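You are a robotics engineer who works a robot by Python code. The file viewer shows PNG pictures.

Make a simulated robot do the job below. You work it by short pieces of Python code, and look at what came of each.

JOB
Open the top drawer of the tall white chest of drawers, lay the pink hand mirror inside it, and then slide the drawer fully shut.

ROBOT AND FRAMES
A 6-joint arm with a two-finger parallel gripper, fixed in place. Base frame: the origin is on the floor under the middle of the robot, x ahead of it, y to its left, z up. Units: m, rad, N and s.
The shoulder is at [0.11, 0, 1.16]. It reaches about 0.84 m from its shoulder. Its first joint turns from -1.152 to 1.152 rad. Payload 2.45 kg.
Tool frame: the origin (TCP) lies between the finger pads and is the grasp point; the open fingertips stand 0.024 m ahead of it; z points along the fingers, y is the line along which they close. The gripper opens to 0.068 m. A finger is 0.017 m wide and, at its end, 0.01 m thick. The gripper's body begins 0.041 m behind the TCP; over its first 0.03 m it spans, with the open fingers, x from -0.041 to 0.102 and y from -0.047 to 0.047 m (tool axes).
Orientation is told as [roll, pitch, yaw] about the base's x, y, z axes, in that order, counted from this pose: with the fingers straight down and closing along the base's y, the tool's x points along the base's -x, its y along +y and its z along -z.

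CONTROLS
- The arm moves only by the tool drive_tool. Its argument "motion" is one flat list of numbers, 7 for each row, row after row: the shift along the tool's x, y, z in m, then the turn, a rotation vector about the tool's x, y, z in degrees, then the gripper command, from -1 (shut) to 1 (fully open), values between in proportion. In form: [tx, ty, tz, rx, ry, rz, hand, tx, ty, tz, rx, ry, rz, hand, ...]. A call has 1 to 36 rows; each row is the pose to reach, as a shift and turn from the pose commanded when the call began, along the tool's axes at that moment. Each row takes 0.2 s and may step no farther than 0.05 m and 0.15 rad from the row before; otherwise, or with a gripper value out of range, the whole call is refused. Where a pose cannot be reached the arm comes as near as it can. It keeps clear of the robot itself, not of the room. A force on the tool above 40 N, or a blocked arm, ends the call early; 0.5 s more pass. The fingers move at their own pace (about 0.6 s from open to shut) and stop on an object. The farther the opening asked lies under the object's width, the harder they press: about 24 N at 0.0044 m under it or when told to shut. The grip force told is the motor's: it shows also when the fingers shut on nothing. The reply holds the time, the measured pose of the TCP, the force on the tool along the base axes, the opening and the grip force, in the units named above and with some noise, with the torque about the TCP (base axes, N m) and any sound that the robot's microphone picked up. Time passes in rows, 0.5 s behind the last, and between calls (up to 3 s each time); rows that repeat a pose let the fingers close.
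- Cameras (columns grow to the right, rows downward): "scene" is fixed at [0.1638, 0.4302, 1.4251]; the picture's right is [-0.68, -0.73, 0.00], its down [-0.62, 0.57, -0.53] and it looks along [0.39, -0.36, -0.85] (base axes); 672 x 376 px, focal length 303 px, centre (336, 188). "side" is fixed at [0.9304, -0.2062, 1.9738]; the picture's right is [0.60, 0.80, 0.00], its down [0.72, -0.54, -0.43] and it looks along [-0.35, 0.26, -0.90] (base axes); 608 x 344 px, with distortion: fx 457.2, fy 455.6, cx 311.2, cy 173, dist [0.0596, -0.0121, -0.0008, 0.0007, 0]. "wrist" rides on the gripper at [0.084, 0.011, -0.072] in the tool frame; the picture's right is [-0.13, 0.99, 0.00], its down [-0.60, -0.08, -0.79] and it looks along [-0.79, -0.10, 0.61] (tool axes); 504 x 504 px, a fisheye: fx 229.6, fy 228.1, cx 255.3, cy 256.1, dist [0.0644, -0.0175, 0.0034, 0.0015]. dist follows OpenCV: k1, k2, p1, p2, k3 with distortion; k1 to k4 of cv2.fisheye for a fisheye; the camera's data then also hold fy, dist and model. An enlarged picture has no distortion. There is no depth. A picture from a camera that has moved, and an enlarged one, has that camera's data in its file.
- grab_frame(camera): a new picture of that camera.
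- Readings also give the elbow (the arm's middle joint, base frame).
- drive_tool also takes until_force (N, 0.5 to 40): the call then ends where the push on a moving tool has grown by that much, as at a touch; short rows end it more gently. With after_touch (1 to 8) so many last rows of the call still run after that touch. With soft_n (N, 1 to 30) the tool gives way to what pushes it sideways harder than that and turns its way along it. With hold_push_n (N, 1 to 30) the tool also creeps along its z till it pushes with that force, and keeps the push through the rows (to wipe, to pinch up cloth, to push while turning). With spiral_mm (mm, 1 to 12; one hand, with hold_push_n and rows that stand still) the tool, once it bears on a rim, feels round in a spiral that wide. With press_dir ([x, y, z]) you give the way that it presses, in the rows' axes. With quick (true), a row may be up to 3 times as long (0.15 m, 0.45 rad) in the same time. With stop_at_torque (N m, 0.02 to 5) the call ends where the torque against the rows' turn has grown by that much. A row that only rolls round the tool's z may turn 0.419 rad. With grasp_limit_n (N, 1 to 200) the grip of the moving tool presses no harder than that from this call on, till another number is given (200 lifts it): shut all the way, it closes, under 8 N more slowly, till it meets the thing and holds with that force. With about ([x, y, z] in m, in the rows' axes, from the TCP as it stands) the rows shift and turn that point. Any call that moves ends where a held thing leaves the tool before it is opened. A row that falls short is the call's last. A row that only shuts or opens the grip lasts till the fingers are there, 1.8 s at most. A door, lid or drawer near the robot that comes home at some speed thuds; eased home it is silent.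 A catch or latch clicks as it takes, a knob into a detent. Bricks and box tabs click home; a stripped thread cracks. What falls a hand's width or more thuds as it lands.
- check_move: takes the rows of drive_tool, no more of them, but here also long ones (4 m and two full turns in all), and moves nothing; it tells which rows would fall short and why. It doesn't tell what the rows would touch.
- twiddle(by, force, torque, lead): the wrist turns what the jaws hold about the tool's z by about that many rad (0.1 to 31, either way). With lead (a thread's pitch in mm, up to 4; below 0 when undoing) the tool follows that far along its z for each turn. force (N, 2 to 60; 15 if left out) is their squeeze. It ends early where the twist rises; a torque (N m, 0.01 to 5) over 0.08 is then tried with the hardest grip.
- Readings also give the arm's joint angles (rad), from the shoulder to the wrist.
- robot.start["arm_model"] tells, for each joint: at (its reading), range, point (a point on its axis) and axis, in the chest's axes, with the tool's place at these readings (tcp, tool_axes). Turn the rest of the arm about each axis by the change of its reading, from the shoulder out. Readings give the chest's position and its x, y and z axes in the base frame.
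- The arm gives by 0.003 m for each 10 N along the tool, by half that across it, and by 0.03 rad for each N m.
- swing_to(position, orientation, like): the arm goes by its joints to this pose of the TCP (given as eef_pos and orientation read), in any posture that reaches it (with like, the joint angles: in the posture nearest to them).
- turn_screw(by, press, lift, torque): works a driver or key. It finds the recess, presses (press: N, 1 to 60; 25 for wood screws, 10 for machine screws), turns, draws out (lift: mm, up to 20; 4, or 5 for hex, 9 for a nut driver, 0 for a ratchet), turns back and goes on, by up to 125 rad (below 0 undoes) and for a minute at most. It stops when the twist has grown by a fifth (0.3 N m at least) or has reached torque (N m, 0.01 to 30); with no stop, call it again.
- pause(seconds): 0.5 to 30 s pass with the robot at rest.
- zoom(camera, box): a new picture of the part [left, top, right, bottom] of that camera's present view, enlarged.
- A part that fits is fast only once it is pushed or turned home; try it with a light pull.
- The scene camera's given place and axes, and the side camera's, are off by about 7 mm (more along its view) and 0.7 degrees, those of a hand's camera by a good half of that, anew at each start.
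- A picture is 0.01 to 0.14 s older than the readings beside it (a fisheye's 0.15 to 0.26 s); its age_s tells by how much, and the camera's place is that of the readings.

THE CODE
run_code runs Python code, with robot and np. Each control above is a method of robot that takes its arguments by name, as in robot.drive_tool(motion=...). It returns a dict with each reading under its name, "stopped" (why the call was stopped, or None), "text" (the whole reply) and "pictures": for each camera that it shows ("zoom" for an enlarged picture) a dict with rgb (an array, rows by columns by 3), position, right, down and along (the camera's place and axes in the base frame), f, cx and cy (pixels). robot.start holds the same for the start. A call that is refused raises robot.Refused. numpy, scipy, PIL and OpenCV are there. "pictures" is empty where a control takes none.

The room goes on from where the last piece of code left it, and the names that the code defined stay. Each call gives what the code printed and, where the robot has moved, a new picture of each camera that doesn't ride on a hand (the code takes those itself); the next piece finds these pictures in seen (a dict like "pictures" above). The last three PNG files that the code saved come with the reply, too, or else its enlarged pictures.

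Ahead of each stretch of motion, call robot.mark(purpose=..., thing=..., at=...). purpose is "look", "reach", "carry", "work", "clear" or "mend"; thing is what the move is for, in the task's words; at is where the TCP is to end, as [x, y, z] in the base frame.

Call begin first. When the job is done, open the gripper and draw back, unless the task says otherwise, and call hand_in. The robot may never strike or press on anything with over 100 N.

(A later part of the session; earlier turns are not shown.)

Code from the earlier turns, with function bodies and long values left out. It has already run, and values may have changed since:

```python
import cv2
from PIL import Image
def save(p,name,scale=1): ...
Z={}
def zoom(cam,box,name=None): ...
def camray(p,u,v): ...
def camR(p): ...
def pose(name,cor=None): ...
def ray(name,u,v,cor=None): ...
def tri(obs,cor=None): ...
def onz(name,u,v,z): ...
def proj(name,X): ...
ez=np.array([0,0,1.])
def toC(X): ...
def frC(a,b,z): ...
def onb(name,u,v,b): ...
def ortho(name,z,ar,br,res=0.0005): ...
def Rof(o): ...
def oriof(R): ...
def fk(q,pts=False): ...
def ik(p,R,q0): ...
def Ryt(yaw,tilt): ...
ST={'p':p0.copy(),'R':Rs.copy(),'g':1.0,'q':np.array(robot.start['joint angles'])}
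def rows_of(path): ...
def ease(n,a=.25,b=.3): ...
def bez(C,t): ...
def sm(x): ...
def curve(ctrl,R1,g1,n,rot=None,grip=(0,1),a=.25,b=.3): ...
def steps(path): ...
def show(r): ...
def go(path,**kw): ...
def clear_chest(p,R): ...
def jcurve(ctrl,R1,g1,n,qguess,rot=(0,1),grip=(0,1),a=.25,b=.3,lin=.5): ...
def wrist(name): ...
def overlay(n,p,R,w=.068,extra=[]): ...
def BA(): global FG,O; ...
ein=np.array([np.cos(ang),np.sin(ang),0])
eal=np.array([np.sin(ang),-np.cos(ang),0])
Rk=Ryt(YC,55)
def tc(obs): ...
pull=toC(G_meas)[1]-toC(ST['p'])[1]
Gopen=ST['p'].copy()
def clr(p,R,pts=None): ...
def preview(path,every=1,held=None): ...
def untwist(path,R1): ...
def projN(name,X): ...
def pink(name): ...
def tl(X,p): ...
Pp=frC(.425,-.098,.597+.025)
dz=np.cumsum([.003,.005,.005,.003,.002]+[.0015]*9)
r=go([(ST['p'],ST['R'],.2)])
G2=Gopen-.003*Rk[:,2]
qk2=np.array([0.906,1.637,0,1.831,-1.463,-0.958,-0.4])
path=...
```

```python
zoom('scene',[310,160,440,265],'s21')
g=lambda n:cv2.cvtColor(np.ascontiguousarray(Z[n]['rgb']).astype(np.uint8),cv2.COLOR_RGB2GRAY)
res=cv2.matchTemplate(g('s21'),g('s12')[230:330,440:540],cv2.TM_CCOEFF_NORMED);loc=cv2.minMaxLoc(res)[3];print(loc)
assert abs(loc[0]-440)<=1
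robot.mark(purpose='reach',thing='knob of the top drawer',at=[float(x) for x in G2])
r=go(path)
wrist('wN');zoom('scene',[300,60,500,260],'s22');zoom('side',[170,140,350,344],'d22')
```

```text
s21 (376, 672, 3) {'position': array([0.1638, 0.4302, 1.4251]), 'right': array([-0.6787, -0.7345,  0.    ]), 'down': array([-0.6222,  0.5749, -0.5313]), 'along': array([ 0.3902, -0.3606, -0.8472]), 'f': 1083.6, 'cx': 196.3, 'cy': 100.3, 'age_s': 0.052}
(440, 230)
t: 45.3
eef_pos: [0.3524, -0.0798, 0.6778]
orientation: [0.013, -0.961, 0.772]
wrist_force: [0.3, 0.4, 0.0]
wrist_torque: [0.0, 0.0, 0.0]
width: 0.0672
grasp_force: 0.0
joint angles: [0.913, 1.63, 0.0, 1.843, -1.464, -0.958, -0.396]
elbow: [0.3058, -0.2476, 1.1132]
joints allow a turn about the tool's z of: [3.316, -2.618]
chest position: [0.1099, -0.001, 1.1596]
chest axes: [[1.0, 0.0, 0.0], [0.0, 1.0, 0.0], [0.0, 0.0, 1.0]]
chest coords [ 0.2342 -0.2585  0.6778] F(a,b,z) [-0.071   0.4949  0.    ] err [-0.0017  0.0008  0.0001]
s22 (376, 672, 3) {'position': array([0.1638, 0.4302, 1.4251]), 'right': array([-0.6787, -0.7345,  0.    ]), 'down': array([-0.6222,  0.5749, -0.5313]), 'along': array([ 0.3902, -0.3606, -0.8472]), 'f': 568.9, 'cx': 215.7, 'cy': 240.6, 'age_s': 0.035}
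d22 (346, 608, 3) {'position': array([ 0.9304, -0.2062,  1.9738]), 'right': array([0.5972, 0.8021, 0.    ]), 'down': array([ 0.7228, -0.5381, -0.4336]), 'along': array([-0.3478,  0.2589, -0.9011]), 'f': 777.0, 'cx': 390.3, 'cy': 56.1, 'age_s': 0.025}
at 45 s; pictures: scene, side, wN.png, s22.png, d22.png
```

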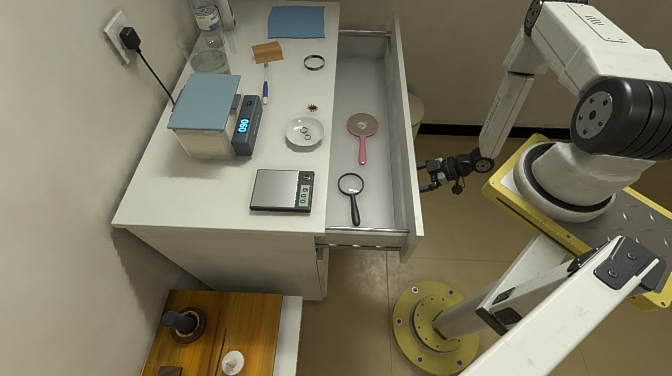

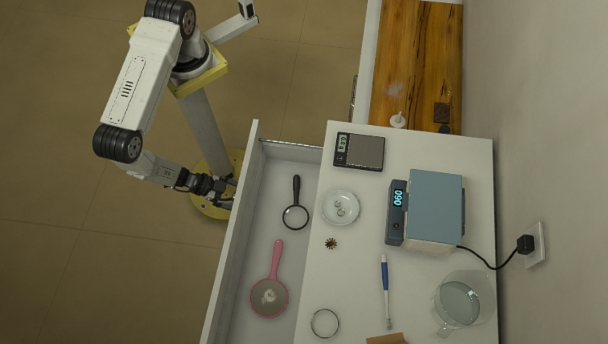

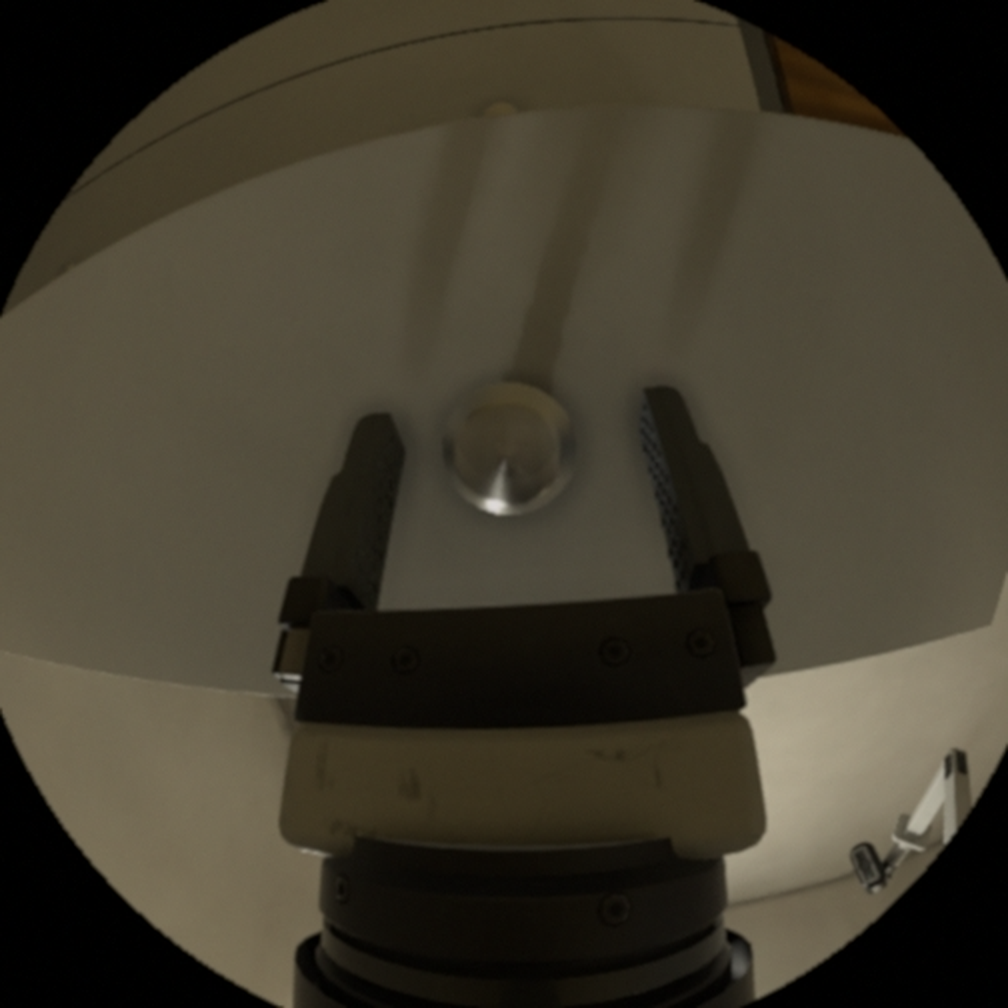

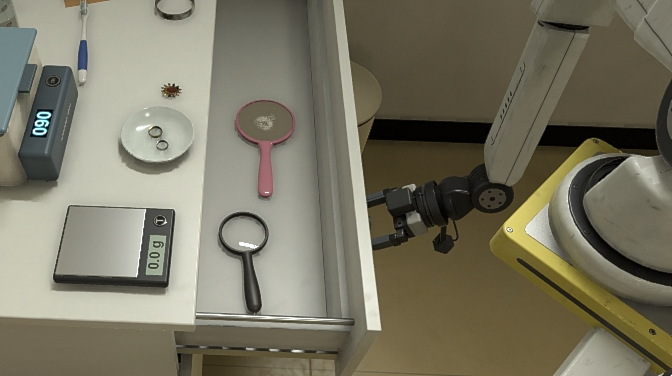

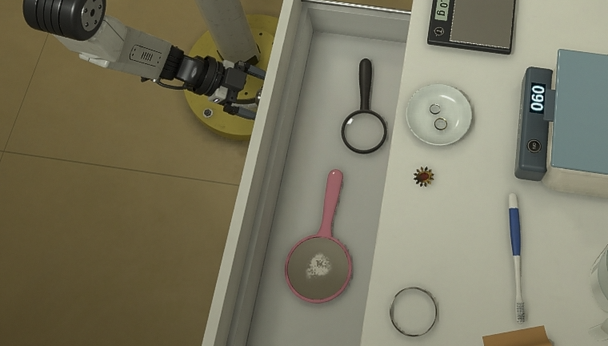

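```python
t=ST['p']+.0015*eal
r=go([(t,Rk,.6),(t,Rk,-1)])
assert 0.032<r['width']<0.037
b_grip=toC(r['eef_pos'])[1];b_shut=b_grip+pull;print('expected shut at b',b_shut)
end=ST['p']+(pull-.012)*ein-.0015*eal+.001*ez
robot.mark(purpose='work',thing='top drawer',at=[float(x) for x in end+.012*ein])
path=curve([end],Rk,-1,18,a=.3,b=.35)
r=go(path,soft_n=10)
wrist('wO');zoom('scene',[300,150,380,250],'s23')
```

```text
t: 46.4
eef_pos: [0.3541, -0.0801, 0.677]
orientation: [0.01, -0.964, 0.774]
wrist_force: [-0.7, 0.1, 0.1]
wrist_torque: [0.0, -0.03, 0.01]
width: 0.0345
grasp_force: 23.7
joint angles: [0.911, 1.628, 0.0, 1.84, -1.466, -0.96, -0.394]
elbow: [0.3058, -0.2476, 1.1132]
joints allow a turn about the tool's z of: [3.316, -2.618]
chest position: [0.1099, -0.001, 1.1596]
chest axes: [[1.0, 0.0, 0.0], [0.0, 1.0, 0.0], [0.0, 0.0, 1.0]]
chest coords [ 0.2356 -0.2575  0.677 ] F(a,b,z) [-0.5655 -0.4246  0.1   ] err [-0.001   0.0016 -0.0007]
expected shut at b -0.019034220509484362
t: 50.4
eef_pos: [0.5152, 0.079, 0.6781]
orientation: [0.004, -0.957, 0.769]
wrist_force: [4.4, -6.5, -3.1]
wrist_torque: [-0.15, 0.03, -0.13]
width: 0.0345
grasp_force: 24.1
joint angles: [0.072, 1.595, 0.0, 1.67, -0.791, -1.044, -0.105]
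elbow: [0.4269, -0.0222, 1.1243]
joints allow a turn about the tool's z of: [2.967, -2.793]
chest position: [0.1101, -0.0011, 1.1596]
chest axes: [[1.0, 0.0, -0.0002], [0.0, 1.0, 0.0001], [0.0002, -0.0001, 1.0]]
chest coords [ 0.2369 -0.0311  0.6781] F(a,b,z) [ 7.7082 -1.4809 -3.1   ] err [0. 0. 0.]
s23 (376, 672, 3) {'position': array([0.1641, 0.4301, 1.4251]), 'right': array([-0.6787, -0.7345,  0.0001]), 'down': array([-0.6223,  0.575 , -0.5312]), 'along': array([ 0.3901, -0.3605, -0.8473]), 'f': 1137.8, 'cx': 321.0, 'cy': 142.9, 'age_s': 0.03}
at 50 s; pictures: scene, side, wO.png, s23.png
```

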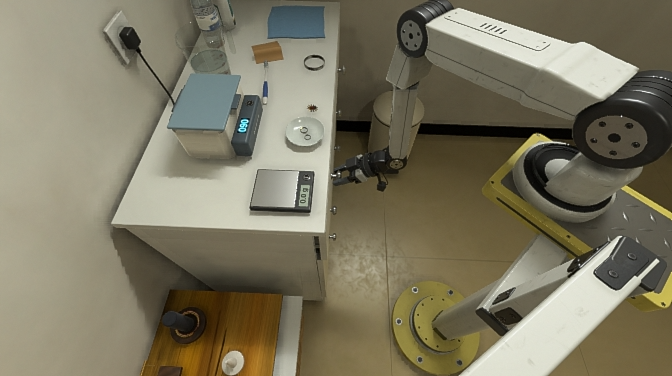

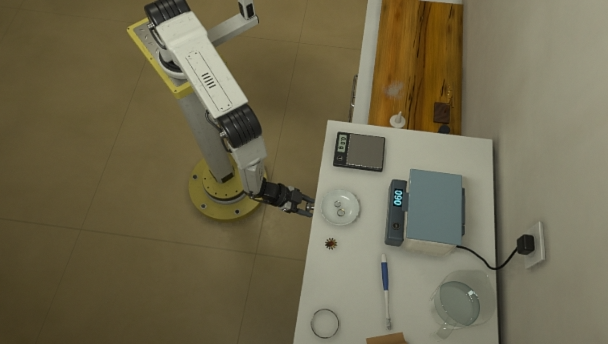

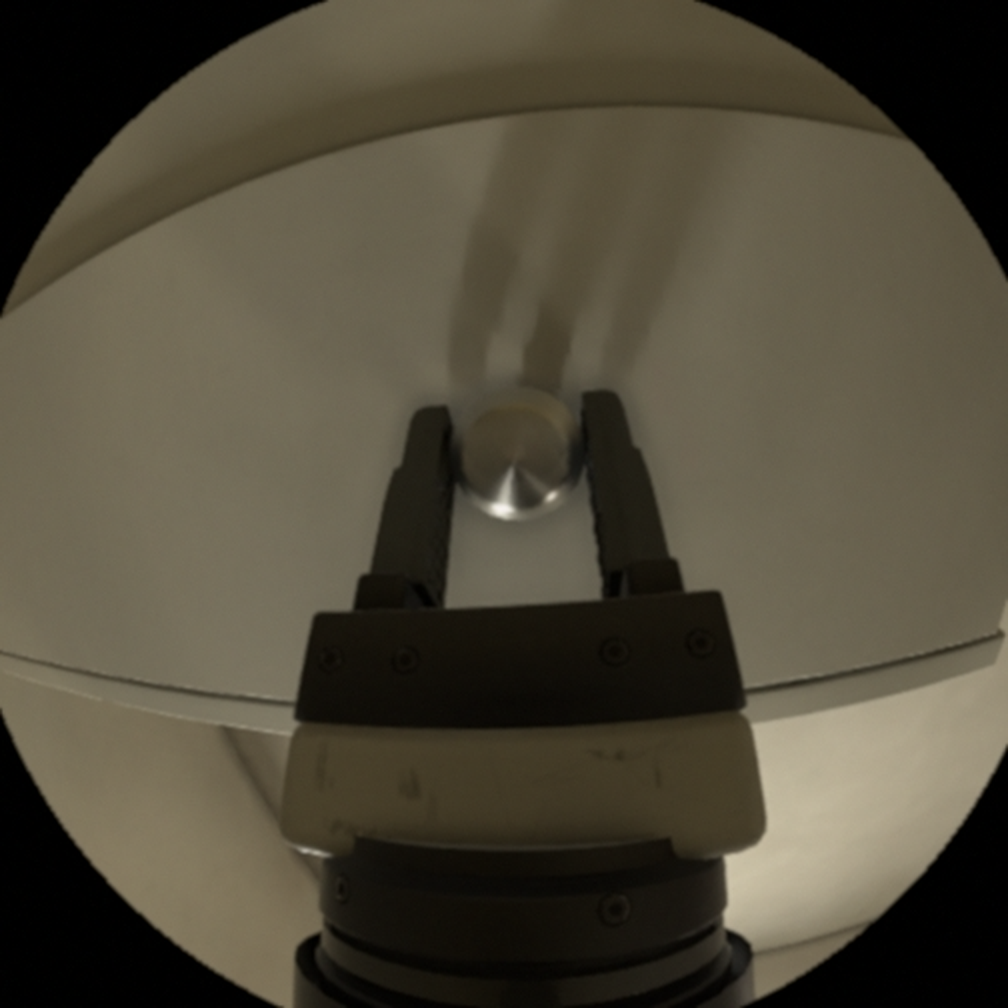

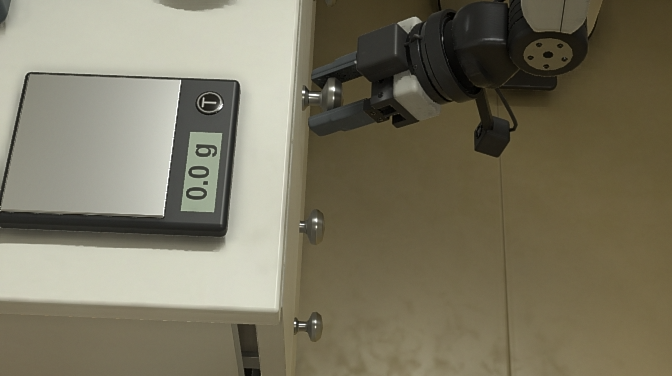

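```python
db=np.cumsum([.002,.003,.003,.002]+[.0012]*8)
path=[(ST['p']+d*ein+min(1,d/.008)*(.001*eal-.0005*ez),ST['R'],-1) for d in db]
r=go(path,until_force=11)
wrist('wP');zoom('scene',[300,150,380,250],'s24');zoom('side',[285,190,345,224],'d24')
```

```text
t: 53.2
eef_pos: [0.5242, 0.0882, 0.6774]
orientation: [0.009, -0.956, 0.774]
wrist_force: [0.4, -2.7, 1.0]
wrist_torque: [-0.06, 0.06, 0.08]
width: 0.0345
grasp_force: 24.0
joint angles: [0.042, 1.593, 0.0, 1.644, -0.78, -1.025, -0.077]
elbow: [0.4265, -0.0172, 1.127]
joints allow a turn about the tool's z of: [2.967, -2.793]
chest position: [0.1099, -0.001, 1.1596]
chest axes: [[1.0, 0.0, 0.0], [0.0, 1.0, 0.0], [0.0, 0.0, 1.0]]
heard: click
stopped in row 11: the force on the tool changed by as much as was asked; the commanded pose now lies on the row's line, as far along as the tool got
chest coords [ 0.2368 -0.0182  0.6774] F(a,b,z) [ 2.1929 -1.6252  1.    ] err [0. 0. 0.]
s24 (376, 672, 3) {'position': array([0.1639, 0.4301, 1.4251]), 'right': array([-0.6786, -0.7345,  0.    ]), 'down': array([-0.6222,  0.5749, -0.5313]), 'along': array([ 0.3902, -0.3606, -0.8472]), 'f': 1137.8, 'cx': 321.0, 'cy': 142.9, 'age_s': 0.021}
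d24 (346, 608, 3) {'position': array([ 0.9304, -0.2062,  1.9738]), 'right': array([0.5972, 0.8021, 0.    ]), 'down': array([ 0.7228, -0.5381, -0.4336]), 'along': array([-0.3478,  0.2589, -0.9011]), 'f': 4632.1, 'cx': 265.3, 'cy': -172.7, 'age_s': 0.044}
at 53 s; pictures: scene, side, wP.png, s24.png, d24.png
```

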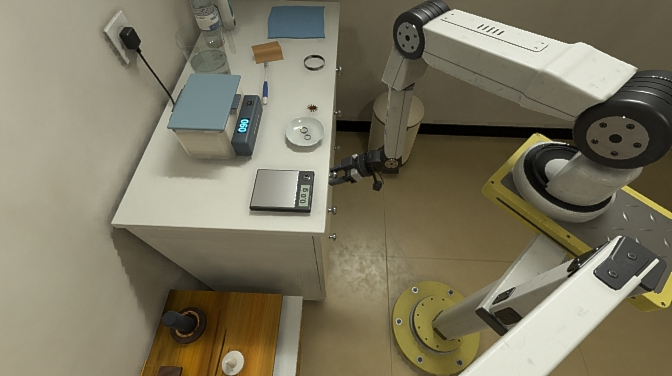

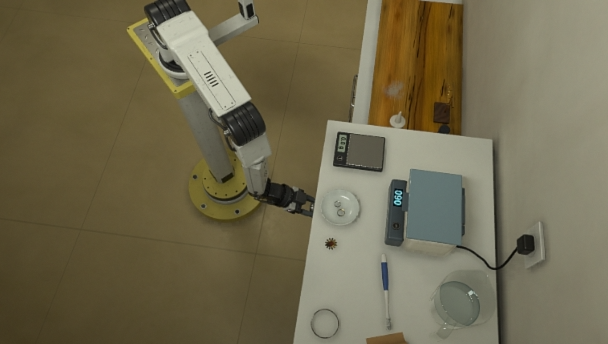

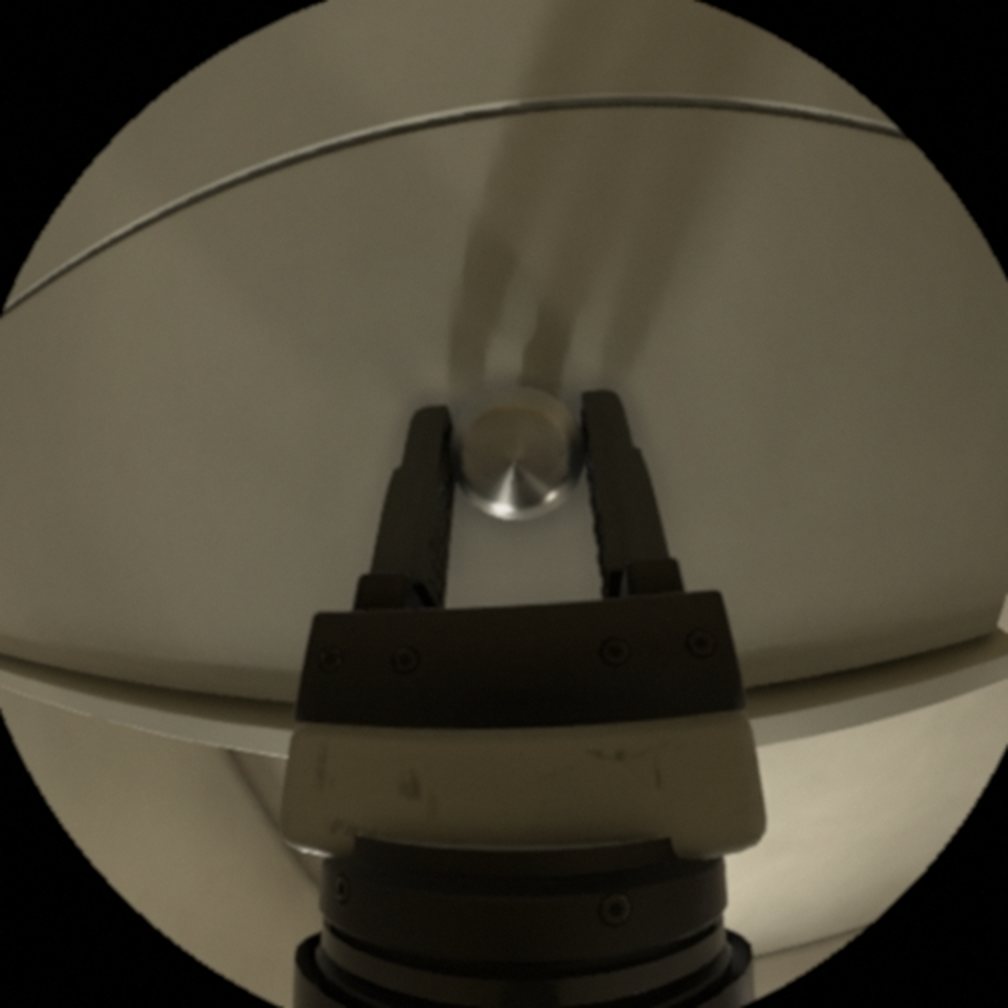

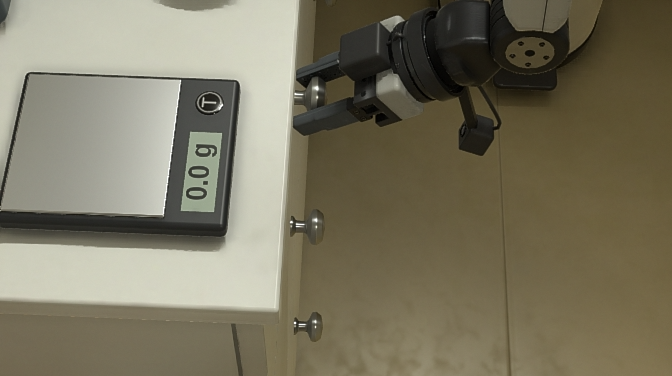

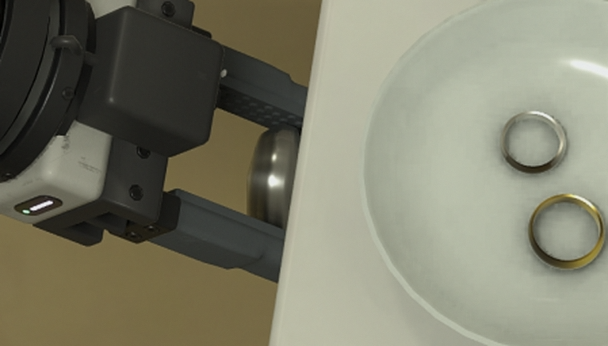

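```python
end=ST['p']-.13*Rk[:,2]
robot.mark(purpose='clear',thing='top drawer',at=[float(x) for x in end])
path=[(ST['p'],ST['R'],1)]+[(p,R,1) for p,R,_ in curve([end],Rk,1,8,a=.4,b=.4)]
ck=robot.check_move(motion=rows_of(path))['text'];assert 'every row' in ck,ck
r=go(path)
zoom('scene',[300,150,380,250],'s25');zoom('side',[285,190,345,224],'d25')
for a,b,(y0,y1,x0,x1) in(('d1','d25',(120,245,235,283)),('s2','s25',(70,125,303,330))):
    res=cv2.matchTemplate(g(b),g(a)[y0:y1,x0:x1],cv2.TM_CCOEFF_NORMED);print(a,'knob shift px',np.array(cv2.minMaxLoc(res)[3])-[x0,y0])
Image.fromarray(np.vstack([Z['s2']['rgb'],Z['s25']['rgb']]).astype(np.uint8)).save('c1.png')
Image.fromarray(np.vstack([Z['d1']['rgb'],Z['d25']['rgb']]).astype(np.uint8)).save('c2.png')
now=robot.grab_frame(camera='scene')['pictures']['scene']
Image.fromarray(np.hstack([Z['sfull']['rgb'][:,80:450],now['rgb'][:,80:450]]).astype(np.uint8)).resize((1480,752),Image.LANCZOS).save('c3.png')
```

```text
t: 55.6
eef_pos: [0.4483, 0.0146, 0.7532]
orientation: [-0.009, -0.962, 0.791]
wrist_force: [1.2, 0.6, 0.1]
wrist_torque: [0.01, 0.0, -0.03]
width: 0.0679
grasp_force: 0.1
joint angles: [0.361, 1.379, 0.0, 2.037, -0.997, -1.094, -0.288]
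elbow: [0.4053, -0.113, 1.193]
joints allow a turn about the tool's z of: [3.142, -2.618]
chest position: [0.1099, -0.001, 1.1596]
chest axes: [[1.0, 0.0, 0.0], [0.0, 1.0, 0.0], [0.0, 0.0, 1.0]]
chest coords [ 0.2352 -0.1239  0.7532] F(a,b,z) [0.4236 1.273  0.1   ] err [-0.0006  0.0017  0.0012]
s25 (376, 672, 3) {'position': array([0.1639, 0.4302, 1.4251]), 'right': array([-0.6787, -0.7345,  0.    ]), 'down': array([-0.6222,  0.5749, -0.5313]), 'along': array([ 0.3902, -0.3606, -0.8472]), 'f': 1137.8, 'cx': 321.0, 'cy': 142.9, 'age_s': 0.035}
d25 (346, 608, 3) {'position': array([ 0.9304, -0.2062,  1.9738]), 'right': array([0.5972, 0.8021, 0.    ]), 'down': array([ 0.7228, -0.5381, -0.4336]), 'along': array([-0.3478,  0.2589, -0.9011]), 'f': 4632.1, 'cx': 265.3, 'cy': -172.7, 'age_s': 0.025}
d1 knob shift px [0 0]
s2 knob shift px [0 0]
at 56 s; pictures: scene, side, c1.png, c2.png, c3.png
```

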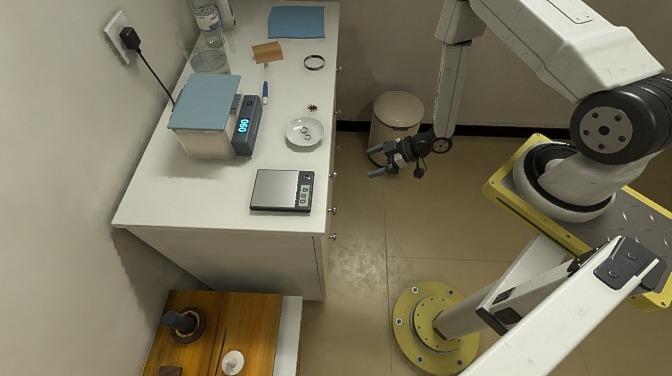

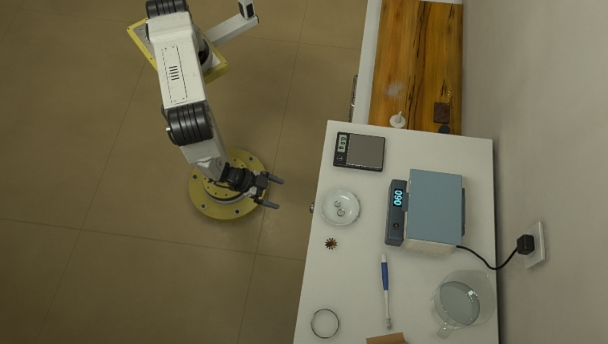

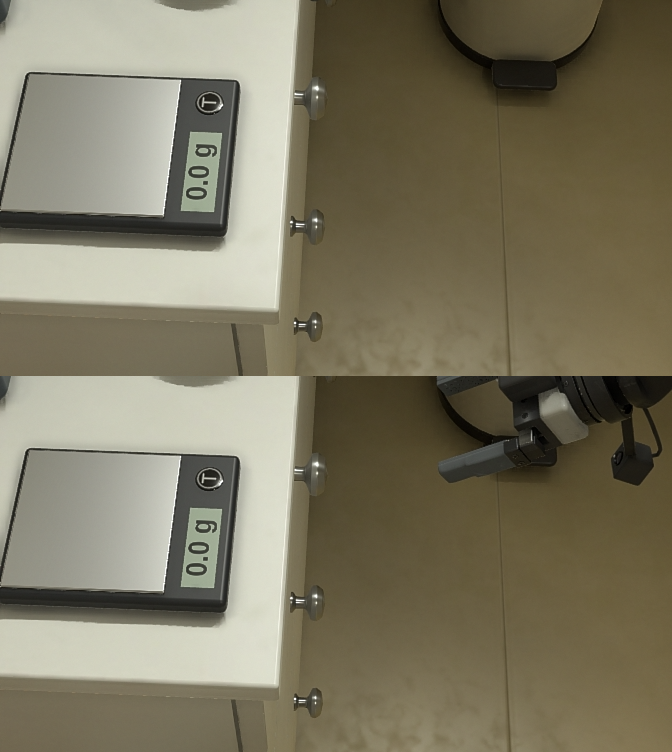

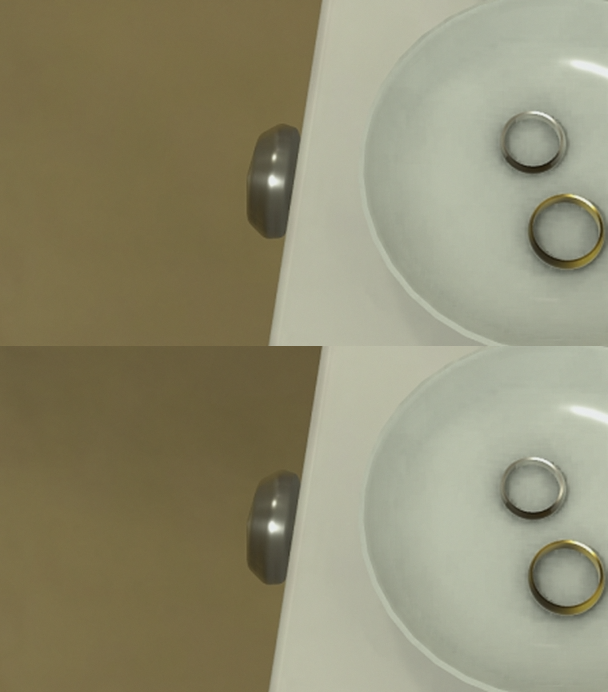

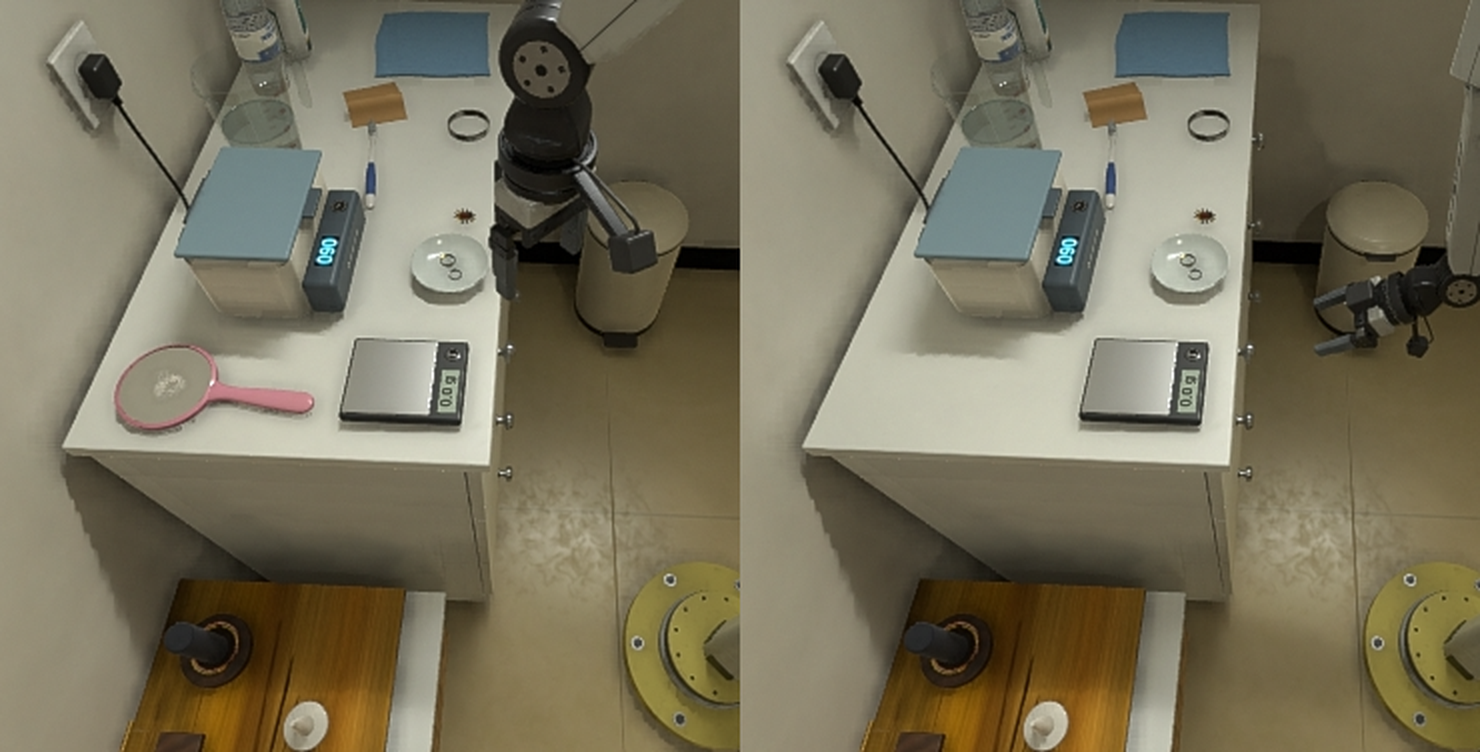

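Request:
hand_in()

```text
Handed in.
```

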